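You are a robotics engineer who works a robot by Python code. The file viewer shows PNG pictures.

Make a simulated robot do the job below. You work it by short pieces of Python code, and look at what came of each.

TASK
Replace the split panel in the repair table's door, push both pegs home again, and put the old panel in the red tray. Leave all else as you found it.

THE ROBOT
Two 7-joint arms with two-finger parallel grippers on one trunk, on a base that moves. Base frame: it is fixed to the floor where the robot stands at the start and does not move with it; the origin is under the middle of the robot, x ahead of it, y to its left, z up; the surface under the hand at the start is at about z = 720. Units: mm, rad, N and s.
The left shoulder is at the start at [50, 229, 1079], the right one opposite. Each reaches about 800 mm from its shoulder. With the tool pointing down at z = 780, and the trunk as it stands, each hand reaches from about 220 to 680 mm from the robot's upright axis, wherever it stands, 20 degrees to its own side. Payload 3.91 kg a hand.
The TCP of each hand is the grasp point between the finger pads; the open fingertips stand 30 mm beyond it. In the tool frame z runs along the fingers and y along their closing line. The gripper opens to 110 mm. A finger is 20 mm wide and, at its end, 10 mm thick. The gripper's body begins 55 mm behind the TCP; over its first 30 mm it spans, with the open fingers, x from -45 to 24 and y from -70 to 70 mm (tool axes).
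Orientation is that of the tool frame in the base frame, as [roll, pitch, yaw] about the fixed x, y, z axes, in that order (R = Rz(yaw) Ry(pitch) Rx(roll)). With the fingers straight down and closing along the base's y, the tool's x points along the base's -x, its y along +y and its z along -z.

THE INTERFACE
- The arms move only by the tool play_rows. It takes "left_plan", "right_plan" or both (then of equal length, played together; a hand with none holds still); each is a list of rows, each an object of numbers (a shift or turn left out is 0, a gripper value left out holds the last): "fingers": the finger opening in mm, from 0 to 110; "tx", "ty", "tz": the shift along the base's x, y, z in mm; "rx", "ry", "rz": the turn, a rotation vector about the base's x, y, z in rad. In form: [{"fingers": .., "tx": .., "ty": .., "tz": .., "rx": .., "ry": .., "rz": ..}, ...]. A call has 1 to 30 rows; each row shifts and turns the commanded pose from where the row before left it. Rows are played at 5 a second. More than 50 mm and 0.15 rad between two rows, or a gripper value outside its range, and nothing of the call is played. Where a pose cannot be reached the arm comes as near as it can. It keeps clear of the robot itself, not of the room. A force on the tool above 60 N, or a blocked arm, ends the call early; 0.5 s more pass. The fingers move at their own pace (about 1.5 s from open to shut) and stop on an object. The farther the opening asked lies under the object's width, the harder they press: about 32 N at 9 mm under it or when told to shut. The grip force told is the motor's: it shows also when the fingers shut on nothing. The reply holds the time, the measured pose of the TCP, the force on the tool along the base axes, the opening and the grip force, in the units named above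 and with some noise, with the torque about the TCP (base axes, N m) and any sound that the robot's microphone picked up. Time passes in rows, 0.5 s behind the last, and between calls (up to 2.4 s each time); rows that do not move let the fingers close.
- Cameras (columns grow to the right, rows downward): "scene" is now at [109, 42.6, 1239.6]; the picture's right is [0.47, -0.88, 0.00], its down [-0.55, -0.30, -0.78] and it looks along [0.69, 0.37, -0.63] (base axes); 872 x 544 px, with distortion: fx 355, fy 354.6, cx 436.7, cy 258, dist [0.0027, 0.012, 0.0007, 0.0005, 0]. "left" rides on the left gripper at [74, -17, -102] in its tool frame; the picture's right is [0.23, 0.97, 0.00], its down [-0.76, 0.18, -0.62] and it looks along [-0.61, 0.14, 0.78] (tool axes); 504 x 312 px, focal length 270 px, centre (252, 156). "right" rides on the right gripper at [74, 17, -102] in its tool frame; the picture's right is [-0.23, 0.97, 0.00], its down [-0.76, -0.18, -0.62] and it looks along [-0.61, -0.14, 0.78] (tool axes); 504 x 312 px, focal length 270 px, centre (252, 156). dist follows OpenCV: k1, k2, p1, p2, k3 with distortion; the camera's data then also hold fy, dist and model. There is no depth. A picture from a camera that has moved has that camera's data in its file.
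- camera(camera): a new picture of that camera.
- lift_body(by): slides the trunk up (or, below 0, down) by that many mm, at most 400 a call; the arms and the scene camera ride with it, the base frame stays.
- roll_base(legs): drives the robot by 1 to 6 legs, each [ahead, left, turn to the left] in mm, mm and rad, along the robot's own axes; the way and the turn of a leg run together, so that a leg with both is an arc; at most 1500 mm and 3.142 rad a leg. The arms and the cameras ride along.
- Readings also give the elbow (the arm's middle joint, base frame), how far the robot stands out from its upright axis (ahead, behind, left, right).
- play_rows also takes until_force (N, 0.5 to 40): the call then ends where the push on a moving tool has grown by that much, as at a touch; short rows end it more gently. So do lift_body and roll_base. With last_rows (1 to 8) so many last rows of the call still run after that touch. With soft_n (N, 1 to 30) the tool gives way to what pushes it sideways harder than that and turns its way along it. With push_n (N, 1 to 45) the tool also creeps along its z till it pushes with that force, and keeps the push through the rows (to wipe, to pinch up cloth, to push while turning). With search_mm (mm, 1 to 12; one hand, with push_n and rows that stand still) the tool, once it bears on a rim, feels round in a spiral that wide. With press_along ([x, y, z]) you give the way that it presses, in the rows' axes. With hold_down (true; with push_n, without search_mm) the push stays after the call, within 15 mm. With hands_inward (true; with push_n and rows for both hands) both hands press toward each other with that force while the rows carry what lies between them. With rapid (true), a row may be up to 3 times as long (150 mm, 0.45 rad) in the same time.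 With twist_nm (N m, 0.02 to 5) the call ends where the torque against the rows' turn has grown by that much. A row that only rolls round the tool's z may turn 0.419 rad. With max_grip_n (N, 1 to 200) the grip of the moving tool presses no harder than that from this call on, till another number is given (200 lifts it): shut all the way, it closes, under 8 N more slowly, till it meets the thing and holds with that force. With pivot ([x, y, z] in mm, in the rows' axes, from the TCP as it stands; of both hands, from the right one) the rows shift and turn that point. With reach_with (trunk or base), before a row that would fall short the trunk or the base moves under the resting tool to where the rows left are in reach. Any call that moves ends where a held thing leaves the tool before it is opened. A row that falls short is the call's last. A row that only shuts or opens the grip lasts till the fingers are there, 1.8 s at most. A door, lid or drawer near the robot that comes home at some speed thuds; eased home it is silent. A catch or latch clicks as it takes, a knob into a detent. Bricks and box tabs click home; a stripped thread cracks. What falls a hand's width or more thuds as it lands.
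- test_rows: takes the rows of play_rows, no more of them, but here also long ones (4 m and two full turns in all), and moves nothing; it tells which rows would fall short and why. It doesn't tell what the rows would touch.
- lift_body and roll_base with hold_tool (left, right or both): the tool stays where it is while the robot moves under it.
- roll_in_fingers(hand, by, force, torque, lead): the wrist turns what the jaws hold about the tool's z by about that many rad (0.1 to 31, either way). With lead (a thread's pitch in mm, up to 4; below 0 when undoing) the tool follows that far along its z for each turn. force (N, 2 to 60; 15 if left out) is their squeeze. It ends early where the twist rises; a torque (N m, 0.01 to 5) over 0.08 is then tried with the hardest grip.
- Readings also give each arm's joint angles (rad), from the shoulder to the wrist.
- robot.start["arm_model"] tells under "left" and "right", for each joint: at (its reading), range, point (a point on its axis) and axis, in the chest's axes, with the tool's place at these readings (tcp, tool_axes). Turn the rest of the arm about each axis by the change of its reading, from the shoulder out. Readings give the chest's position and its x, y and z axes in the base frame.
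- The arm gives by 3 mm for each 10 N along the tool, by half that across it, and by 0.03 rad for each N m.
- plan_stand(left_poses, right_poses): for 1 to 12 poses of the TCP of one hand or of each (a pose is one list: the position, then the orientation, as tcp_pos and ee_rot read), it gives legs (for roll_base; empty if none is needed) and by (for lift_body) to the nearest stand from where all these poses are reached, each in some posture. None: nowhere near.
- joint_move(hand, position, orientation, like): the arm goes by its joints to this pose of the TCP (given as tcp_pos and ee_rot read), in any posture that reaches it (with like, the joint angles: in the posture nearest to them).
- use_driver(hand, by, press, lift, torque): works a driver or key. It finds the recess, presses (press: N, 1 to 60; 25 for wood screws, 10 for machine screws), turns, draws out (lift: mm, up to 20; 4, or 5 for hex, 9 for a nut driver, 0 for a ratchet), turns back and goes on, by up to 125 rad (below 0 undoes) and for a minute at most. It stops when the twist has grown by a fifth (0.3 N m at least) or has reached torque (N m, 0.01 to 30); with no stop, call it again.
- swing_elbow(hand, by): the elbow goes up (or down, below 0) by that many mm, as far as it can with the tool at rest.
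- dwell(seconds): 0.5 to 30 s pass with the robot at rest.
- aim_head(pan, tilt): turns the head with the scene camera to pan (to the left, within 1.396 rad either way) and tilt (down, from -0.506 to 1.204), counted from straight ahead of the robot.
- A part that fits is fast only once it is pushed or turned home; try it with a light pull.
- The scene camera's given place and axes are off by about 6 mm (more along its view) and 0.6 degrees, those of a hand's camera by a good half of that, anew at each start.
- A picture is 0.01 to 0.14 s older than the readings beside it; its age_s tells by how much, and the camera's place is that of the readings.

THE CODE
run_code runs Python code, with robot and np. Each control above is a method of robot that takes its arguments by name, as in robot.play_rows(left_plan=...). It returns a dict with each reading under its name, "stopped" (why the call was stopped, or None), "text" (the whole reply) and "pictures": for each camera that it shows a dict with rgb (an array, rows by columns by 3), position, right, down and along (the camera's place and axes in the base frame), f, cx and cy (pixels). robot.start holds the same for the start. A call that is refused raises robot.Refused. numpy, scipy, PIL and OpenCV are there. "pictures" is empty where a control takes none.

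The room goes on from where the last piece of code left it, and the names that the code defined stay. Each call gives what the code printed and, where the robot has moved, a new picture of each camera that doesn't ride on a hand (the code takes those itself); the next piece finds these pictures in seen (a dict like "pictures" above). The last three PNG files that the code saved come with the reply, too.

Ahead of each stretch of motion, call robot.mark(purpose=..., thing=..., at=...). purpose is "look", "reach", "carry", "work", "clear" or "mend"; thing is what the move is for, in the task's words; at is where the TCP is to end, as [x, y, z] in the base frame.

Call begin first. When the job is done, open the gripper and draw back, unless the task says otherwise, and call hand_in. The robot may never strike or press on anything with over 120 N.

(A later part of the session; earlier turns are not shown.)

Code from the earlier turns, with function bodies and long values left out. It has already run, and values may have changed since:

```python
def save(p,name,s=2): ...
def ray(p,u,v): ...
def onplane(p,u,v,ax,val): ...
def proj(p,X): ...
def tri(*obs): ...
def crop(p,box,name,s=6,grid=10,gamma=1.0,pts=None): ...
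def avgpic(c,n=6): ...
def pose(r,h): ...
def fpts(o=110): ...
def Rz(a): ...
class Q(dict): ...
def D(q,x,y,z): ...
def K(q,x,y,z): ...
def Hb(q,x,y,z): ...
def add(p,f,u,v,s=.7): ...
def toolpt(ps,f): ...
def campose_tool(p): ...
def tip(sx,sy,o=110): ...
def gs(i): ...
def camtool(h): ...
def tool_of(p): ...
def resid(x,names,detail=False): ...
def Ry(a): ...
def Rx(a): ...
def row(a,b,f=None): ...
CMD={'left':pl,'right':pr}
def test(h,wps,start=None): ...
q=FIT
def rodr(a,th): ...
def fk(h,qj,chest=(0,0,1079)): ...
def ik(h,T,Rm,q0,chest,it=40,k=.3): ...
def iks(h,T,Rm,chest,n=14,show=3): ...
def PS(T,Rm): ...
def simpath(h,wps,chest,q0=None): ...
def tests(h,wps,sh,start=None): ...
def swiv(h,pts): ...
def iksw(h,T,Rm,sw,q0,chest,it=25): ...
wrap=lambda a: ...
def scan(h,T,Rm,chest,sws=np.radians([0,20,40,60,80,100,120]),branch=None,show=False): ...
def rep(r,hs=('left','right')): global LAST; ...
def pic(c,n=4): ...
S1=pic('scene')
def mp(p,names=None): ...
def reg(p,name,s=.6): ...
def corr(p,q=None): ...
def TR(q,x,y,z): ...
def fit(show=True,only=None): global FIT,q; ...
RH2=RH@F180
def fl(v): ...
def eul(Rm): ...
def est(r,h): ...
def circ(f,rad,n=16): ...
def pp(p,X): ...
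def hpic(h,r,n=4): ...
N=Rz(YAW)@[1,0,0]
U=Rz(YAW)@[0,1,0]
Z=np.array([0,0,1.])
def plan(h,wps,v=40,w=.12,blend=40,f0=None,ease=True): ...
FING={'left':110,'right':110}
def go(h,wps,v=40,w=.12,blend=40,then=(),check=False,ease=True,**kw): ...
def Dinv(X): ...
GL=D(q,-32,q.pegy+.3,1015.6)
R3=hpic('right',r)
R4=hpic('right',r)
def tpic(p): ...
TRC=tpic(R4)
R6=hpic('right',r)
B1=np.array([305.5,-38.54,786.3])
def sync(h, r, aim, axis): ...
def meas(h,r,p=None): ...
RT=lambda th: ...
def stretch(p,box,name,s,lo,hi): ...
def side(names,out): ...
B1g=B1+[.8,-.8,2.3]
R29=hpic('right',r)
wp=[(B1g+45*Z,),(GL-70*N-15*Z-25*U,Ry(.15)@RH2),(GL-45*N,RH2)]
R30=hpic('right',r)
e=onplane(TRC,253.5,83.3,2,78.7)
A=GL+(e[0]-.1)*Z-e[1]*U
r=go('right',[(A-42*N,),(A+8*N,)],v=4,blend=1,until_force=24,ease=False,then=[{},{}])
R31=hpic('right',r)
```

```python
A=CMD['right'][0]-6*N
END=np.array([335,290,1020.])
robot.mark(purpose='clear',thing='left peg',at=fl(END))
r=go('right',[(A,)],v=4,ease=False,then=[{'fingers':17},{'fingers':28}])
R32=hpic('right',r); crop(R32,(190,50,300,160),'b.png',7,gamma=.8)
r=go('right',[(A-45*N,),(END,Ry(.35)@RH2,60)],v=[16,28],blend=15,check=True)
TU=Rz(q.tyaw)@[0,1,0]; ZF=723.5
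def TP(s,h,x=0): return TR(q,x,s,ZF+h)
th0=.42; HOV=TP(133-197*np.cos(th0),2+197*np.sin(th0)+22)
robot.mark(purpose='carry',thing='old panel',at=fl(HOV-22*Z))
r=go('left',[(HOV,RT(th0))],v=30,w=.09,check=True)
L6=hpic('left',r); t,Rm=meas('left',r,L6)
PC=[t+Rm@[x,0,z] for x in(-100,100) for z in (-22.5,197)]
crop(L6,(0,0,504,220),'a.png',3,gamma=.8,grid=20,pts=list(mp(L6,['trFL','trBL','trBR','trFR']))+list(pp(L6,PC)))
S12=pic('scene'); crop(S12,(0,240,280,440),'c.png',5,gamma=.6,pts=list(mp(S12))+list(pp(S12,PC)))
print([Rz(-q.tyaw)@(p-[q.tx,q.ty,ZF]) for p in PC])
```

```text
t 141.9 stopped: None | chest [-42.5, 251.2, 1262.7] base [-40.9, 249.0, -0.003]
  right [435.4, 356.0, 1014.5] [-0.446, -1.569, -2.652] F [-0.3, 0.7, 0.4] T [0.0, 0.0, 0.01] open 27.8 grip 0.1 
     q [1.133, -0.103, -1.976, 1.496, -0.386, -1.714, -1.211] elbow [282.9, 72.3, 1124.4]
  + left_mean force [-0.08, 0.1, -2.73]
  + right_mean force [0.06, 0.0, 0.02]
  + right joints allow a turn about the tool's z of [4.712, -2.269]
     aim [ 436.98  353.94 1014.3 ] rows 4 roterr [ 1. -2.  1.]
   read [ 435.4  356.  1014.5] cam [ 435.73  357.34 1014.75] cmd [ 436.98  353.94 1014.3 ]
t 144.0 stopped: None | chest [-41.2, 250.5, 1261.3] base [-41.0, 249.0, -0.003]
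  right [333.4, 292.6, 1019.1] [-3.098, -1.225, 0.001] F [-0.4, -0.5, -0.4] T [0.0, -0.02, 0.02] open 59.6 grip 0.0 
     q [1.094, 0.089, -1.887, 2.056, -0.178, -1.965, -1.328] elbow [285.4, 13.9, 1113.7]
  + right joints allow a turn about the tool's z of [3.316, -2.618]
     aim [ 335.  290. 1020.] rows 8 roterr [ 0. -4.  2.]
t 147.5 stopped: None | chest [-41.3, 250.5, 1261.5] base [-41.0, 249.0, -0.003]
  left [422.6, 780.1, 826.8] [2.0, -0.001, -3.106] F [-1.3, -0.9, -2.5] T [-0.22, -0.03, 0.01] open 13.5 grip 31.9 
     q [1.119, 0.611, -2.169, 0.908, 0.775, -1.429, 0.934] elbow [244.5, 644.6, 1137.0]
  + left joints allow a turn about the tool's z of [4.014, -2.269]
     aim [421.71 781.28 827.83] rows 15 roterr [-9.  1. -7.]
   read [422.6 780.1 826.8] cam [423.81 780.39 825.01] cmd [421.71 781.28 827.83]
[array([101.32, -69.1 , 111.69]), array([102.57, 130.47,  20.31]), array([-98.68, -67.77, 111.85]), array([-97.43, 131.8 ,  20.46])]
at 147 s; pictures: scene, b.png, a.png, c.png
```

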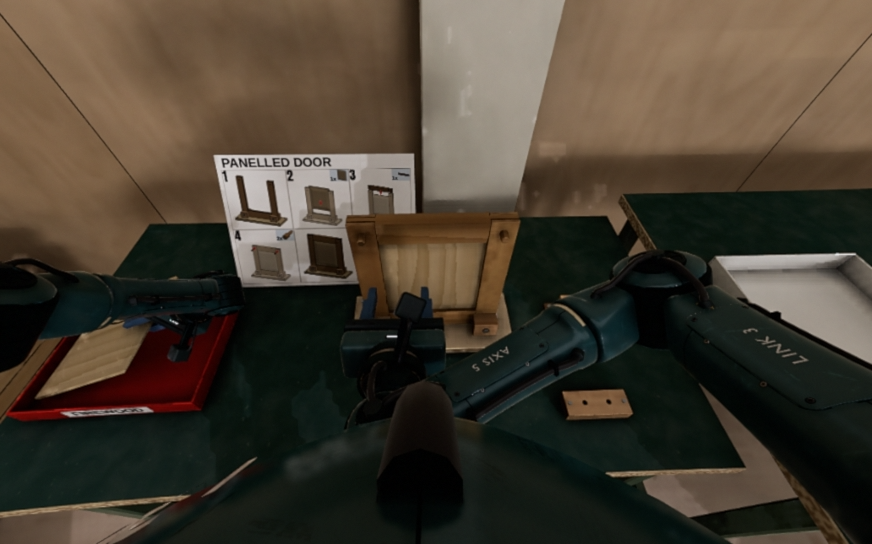

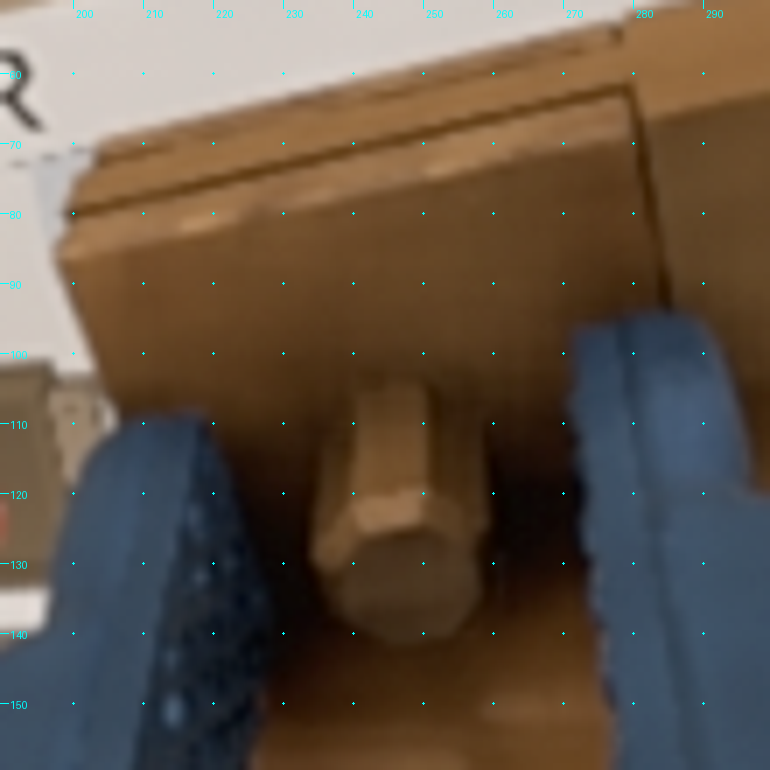

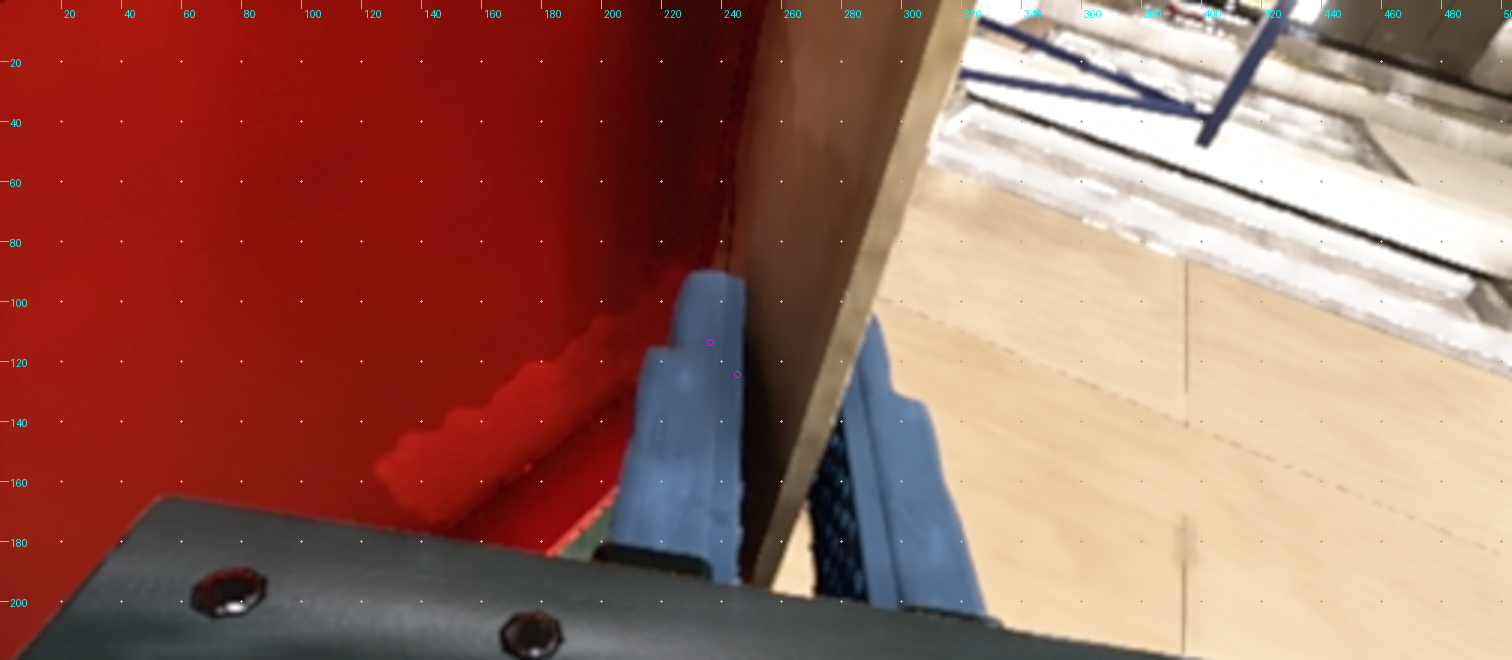

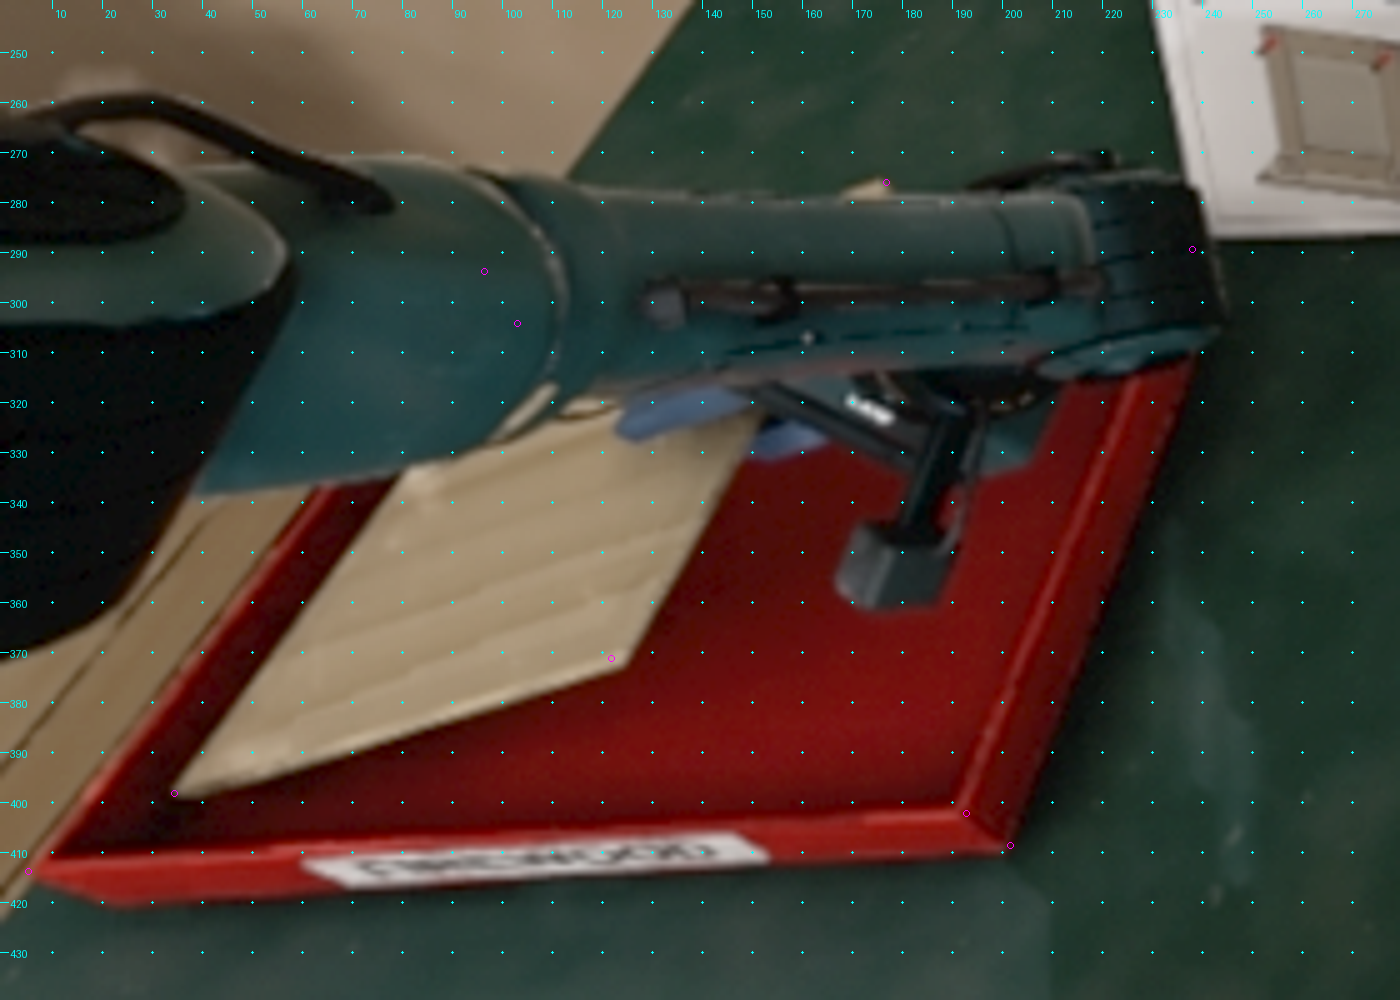

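```python
r=go('left',[(HOV-27*Z,)],v=3.5,until_force=2.5,ease=False)
if r['stopped']: sync('left',r,HOV,Z)
t,Rm=meas('left',r); print(t+Rm@[0,0,197], CMD['left'][0])
def rel(s,h,th,o):
    # lower fingertip's inner edge at (s,h) in the tray
    return (TP(s-30*np.cos(th)+o/2*np.sin(th),h+30*np.sin(th)+o/2*np.cos(th)),RT(th),o)
```

```text
t 149.7 stopped: stopped in row 8 (left hand): the force on the tool changed by as much as was asked; the commanded pose now lies on the row's line, as far along as the tool got | chest [-41.3, 250.4, 1261.4] base [-41.0, 249.0, -0.003]
  left [422.8, 780.9, 806.0] [1.983, 0.002, -3.103] F [-0.7, 1.0, -1.4] T [0.01, 0.02, 0.01] open 13.5 grip 31.6 
     q [1.044, 0.545, -2.152, 0.768, 0.773, -1.389, 0.922] elbow [238.4, 624.3, 1113.8]
  + left joints allow a turn about the tool's z of [4.014, -2.269]
  + stopped in row 8 (left hand) the force on the tool changed by as much as was asked; the commanded pose now lies on the row's line, as far along as the tool got
     aim [421.71 781.28 800.83] rows 8 roterr [ 8. -2. -4.]
[415.47 961.02 726.44] [421.71 781.28 805.27]
at 150 s; pictures: scene
```

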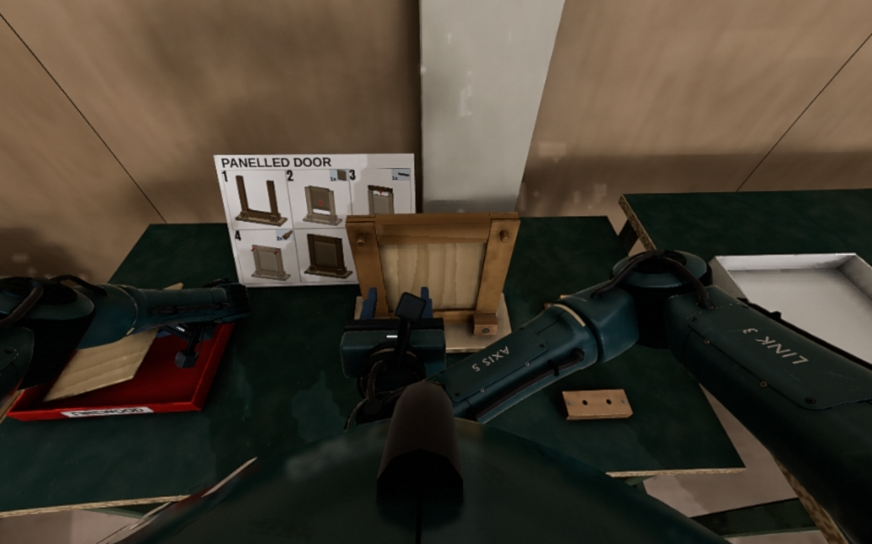

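```python
wp=[rel(-45,34,.6,56),rel(-62,20,.75,60),rel(-78,12.5,.85,60),rel(-98,12.5,.85,60)]
FING['left']=36
rows,end,f=plan('left',wp,v=8,w=.05,blend=8)
t=robot.test_rows(left_plan=rows)['text']; print(t); assert 'every row' in t
robot.mark(purpose='carry',thing='old panel',at=fl(end[0]))
r=robot.play_rows(left_plan=[{'fingers':20},{'fingers':28},{'fingers':36}]+rows); CMD['left']=end; FING['left']=f; rep(r,('left',))
L7=hpic('left',r); crop(L7,(0,0,504,220),'a.png',3,gamma=.8,grid=20)
S13=pic('scene'); crop(S13,(0,240,280,440),'c.png',5,gamma=.6,pts=list(mp(S13)))
```

```text
every row is in reach
t 154.0 stopped: None | chest [-41.5, 250.2, 1261.5] base [-41.0, 249.0, -0.003]
  left [425.3, 732.5, 778.3] [2.416, 0.0, -3.104] F [0.1, 0.6, 0.2] T [0.0, 0.01, 0.02] open 61.1 grip 0.0 
     q [1.08, 0.682, -1.979, 0.984, 0.916, -1.201, 0.815] elbow [232.6, 660.9, 1134.6]
  + left joints allow a turn about the tool's z of [3.84, -2.269]
   read [425.3 732.5 778.3] cam [426.72 731.49 777.59] cmd [423.82 732.94 778.34]
at 154 s; pictures: scene, a.png, c.png
```

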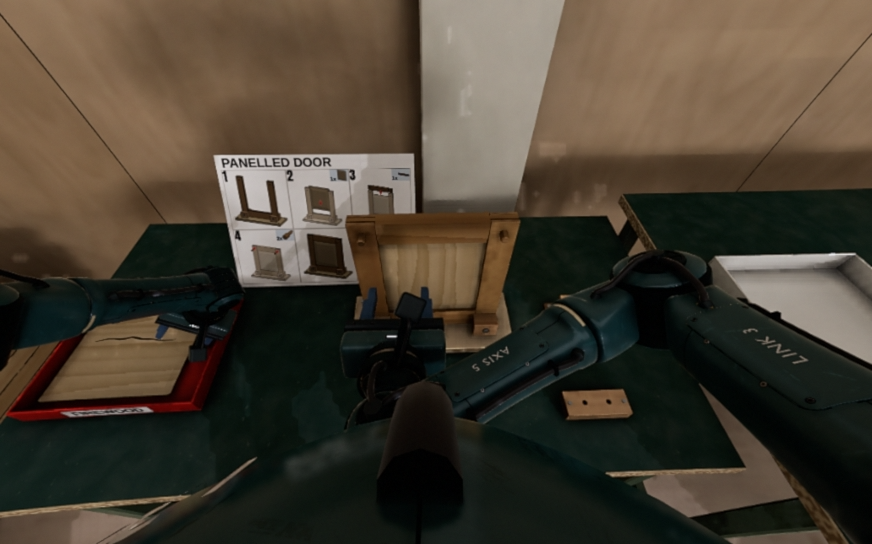

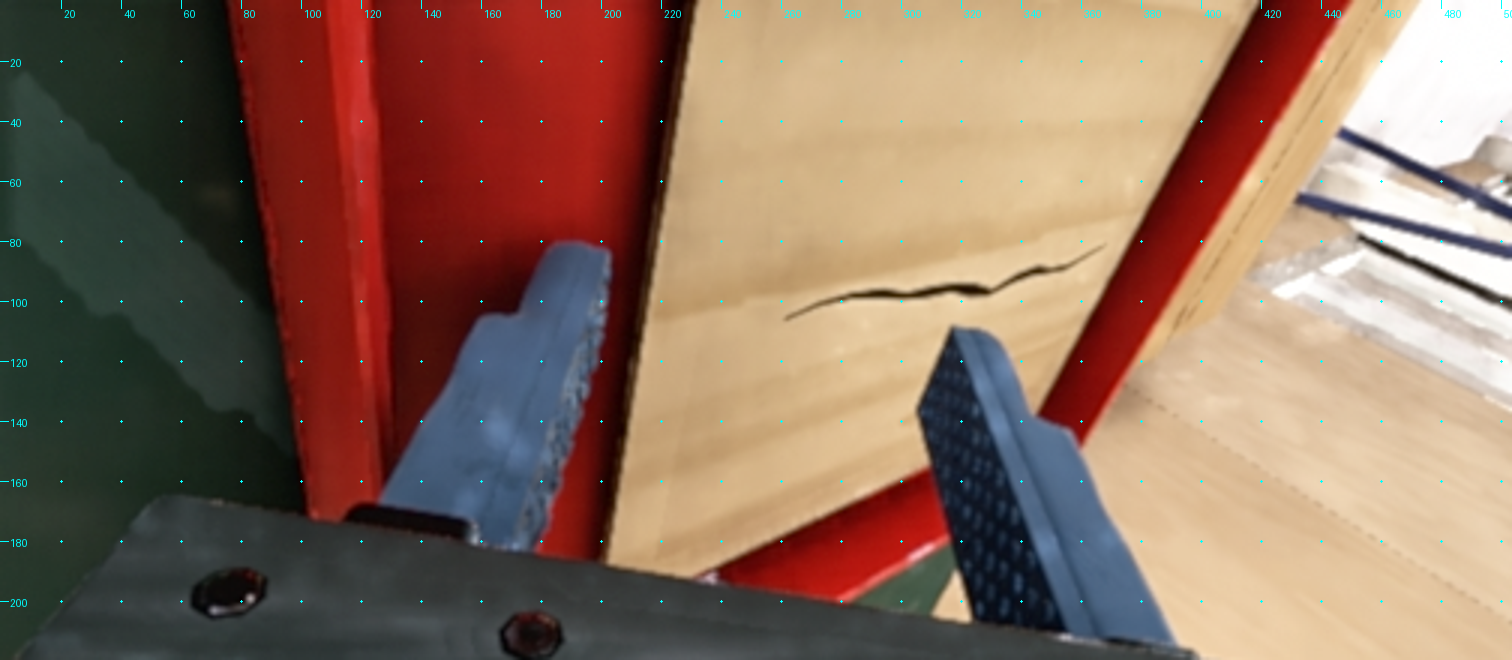

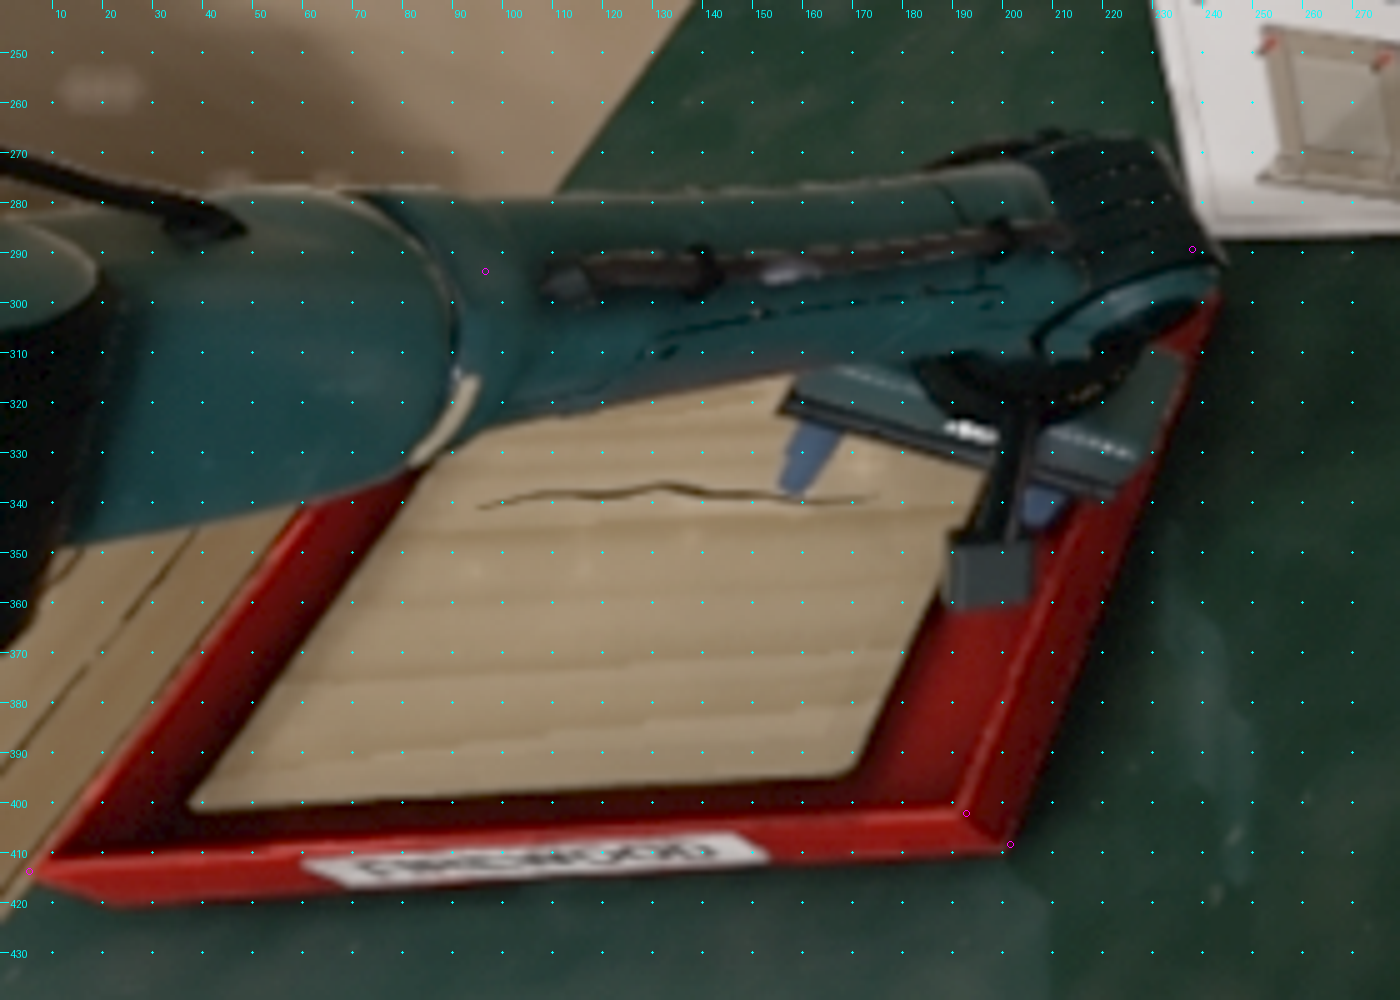

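```python
A=CMD['left'][0]; E=A+[-40,-30,190]
robot.mark(purpose='clear',thing='old panel',at=fl(E))
r=go('left',[(A+[0,-4,45],),(E,)],v=[18,35],blend=20,check=True)
S14=pic('scene'); R33=hpic('right',r)
crop(S14,(335,200,535,320),'t2.jpg',4,gamma=.7,pts=mp(S14,['pegL','pegR'])); crop(S1,(335,200,535,320),'t3.jpg',4,gamma=.7,pts=mp(S1,['pegL','pegR'])); side(['t2.jpg','t3.jpg'],'a.png')
crop(R33,(0,0,504,220),'b.png',3,gamma=.8,grid=20,pts=mp(R33,['pegL','pegR']))
```

```text
t 156.3 stopped: None | chest [-41.4, 250.2, 1261.2] base [-41.0, 249.0, -0.003]
  left [385.1, 703.9, 968.7] [2.416, 0.0, -3.104] F [0.1, 0.1, 0.1] T [0.02, 0.0, 0.06] open 61.1 grip 0.1 
     q [1.497, 1.066, -1.962, 1.752, 0.941, -1.665, 0.852] elbow [174.4, 741.1, 1243.8]
  + left joints allow a turn about the tool's z of [4.014, -2.269]
     aim [383.82 702.94 968.34] rows 9 roterr [ 5.  0. -5.]
   read [ 333.3  292.6 1019.2] cam [ 333.5   292.16 1018.74] cmd [ 335.  290. 1020.]
at 156 s; pictures: scene, a.png, b.png
```

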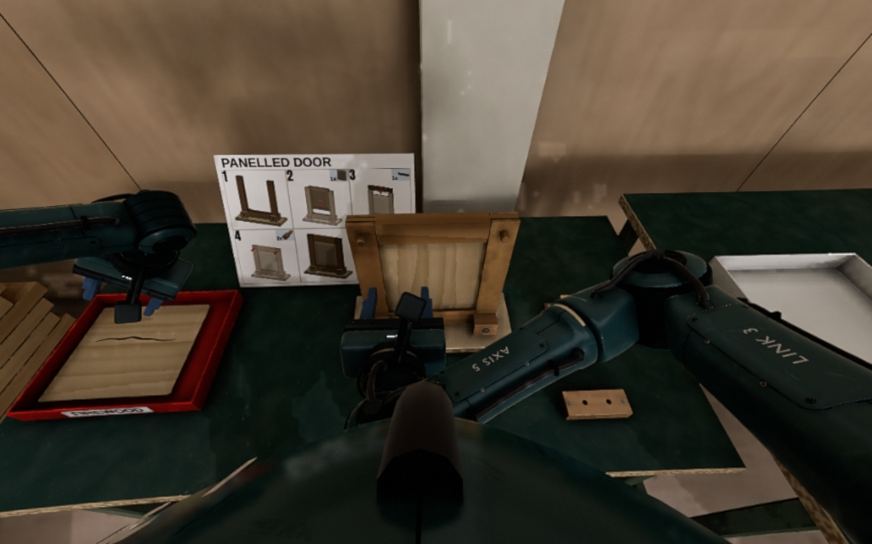

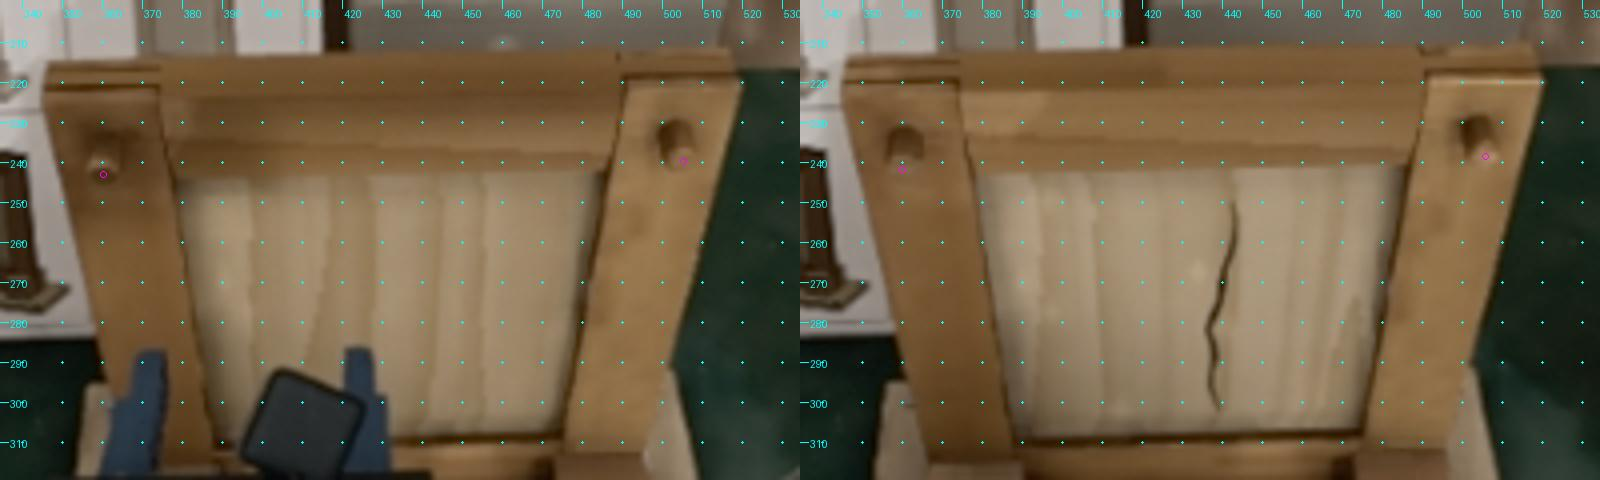

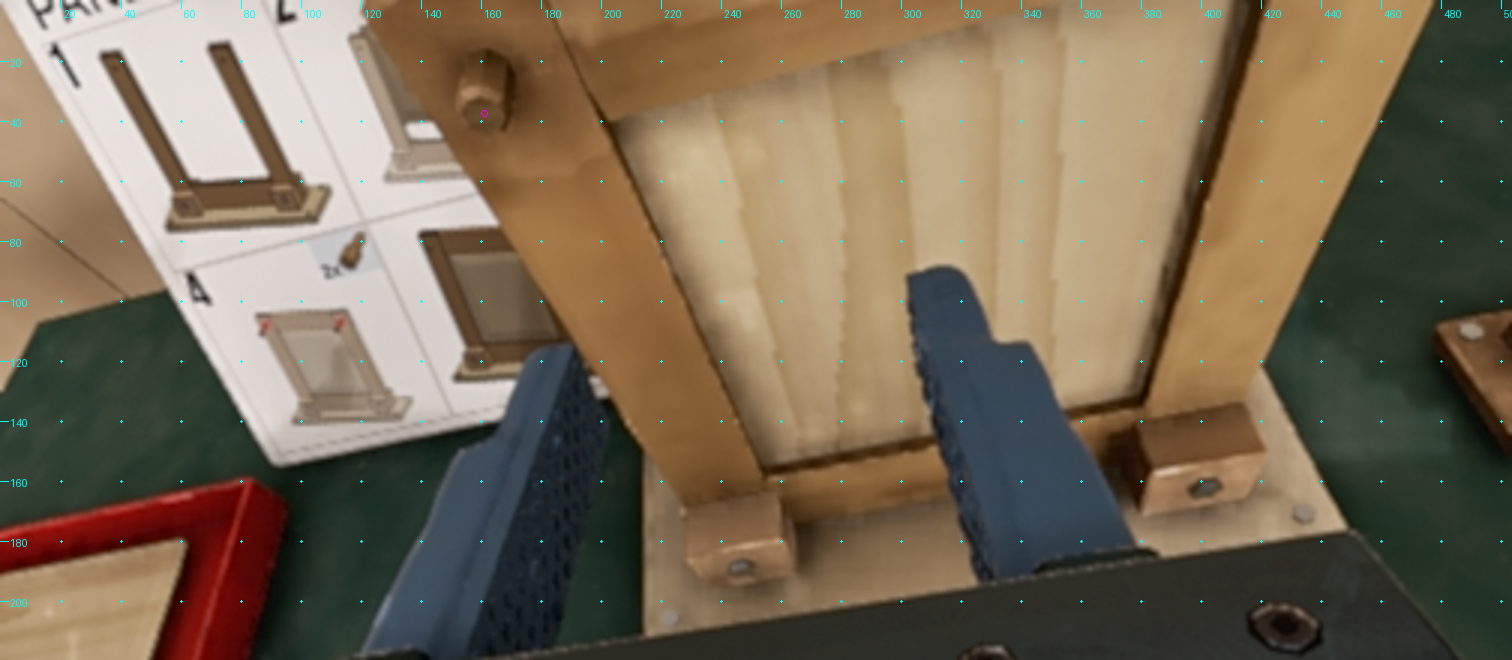

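Request:
hand_in()

```text
Handed in.
```

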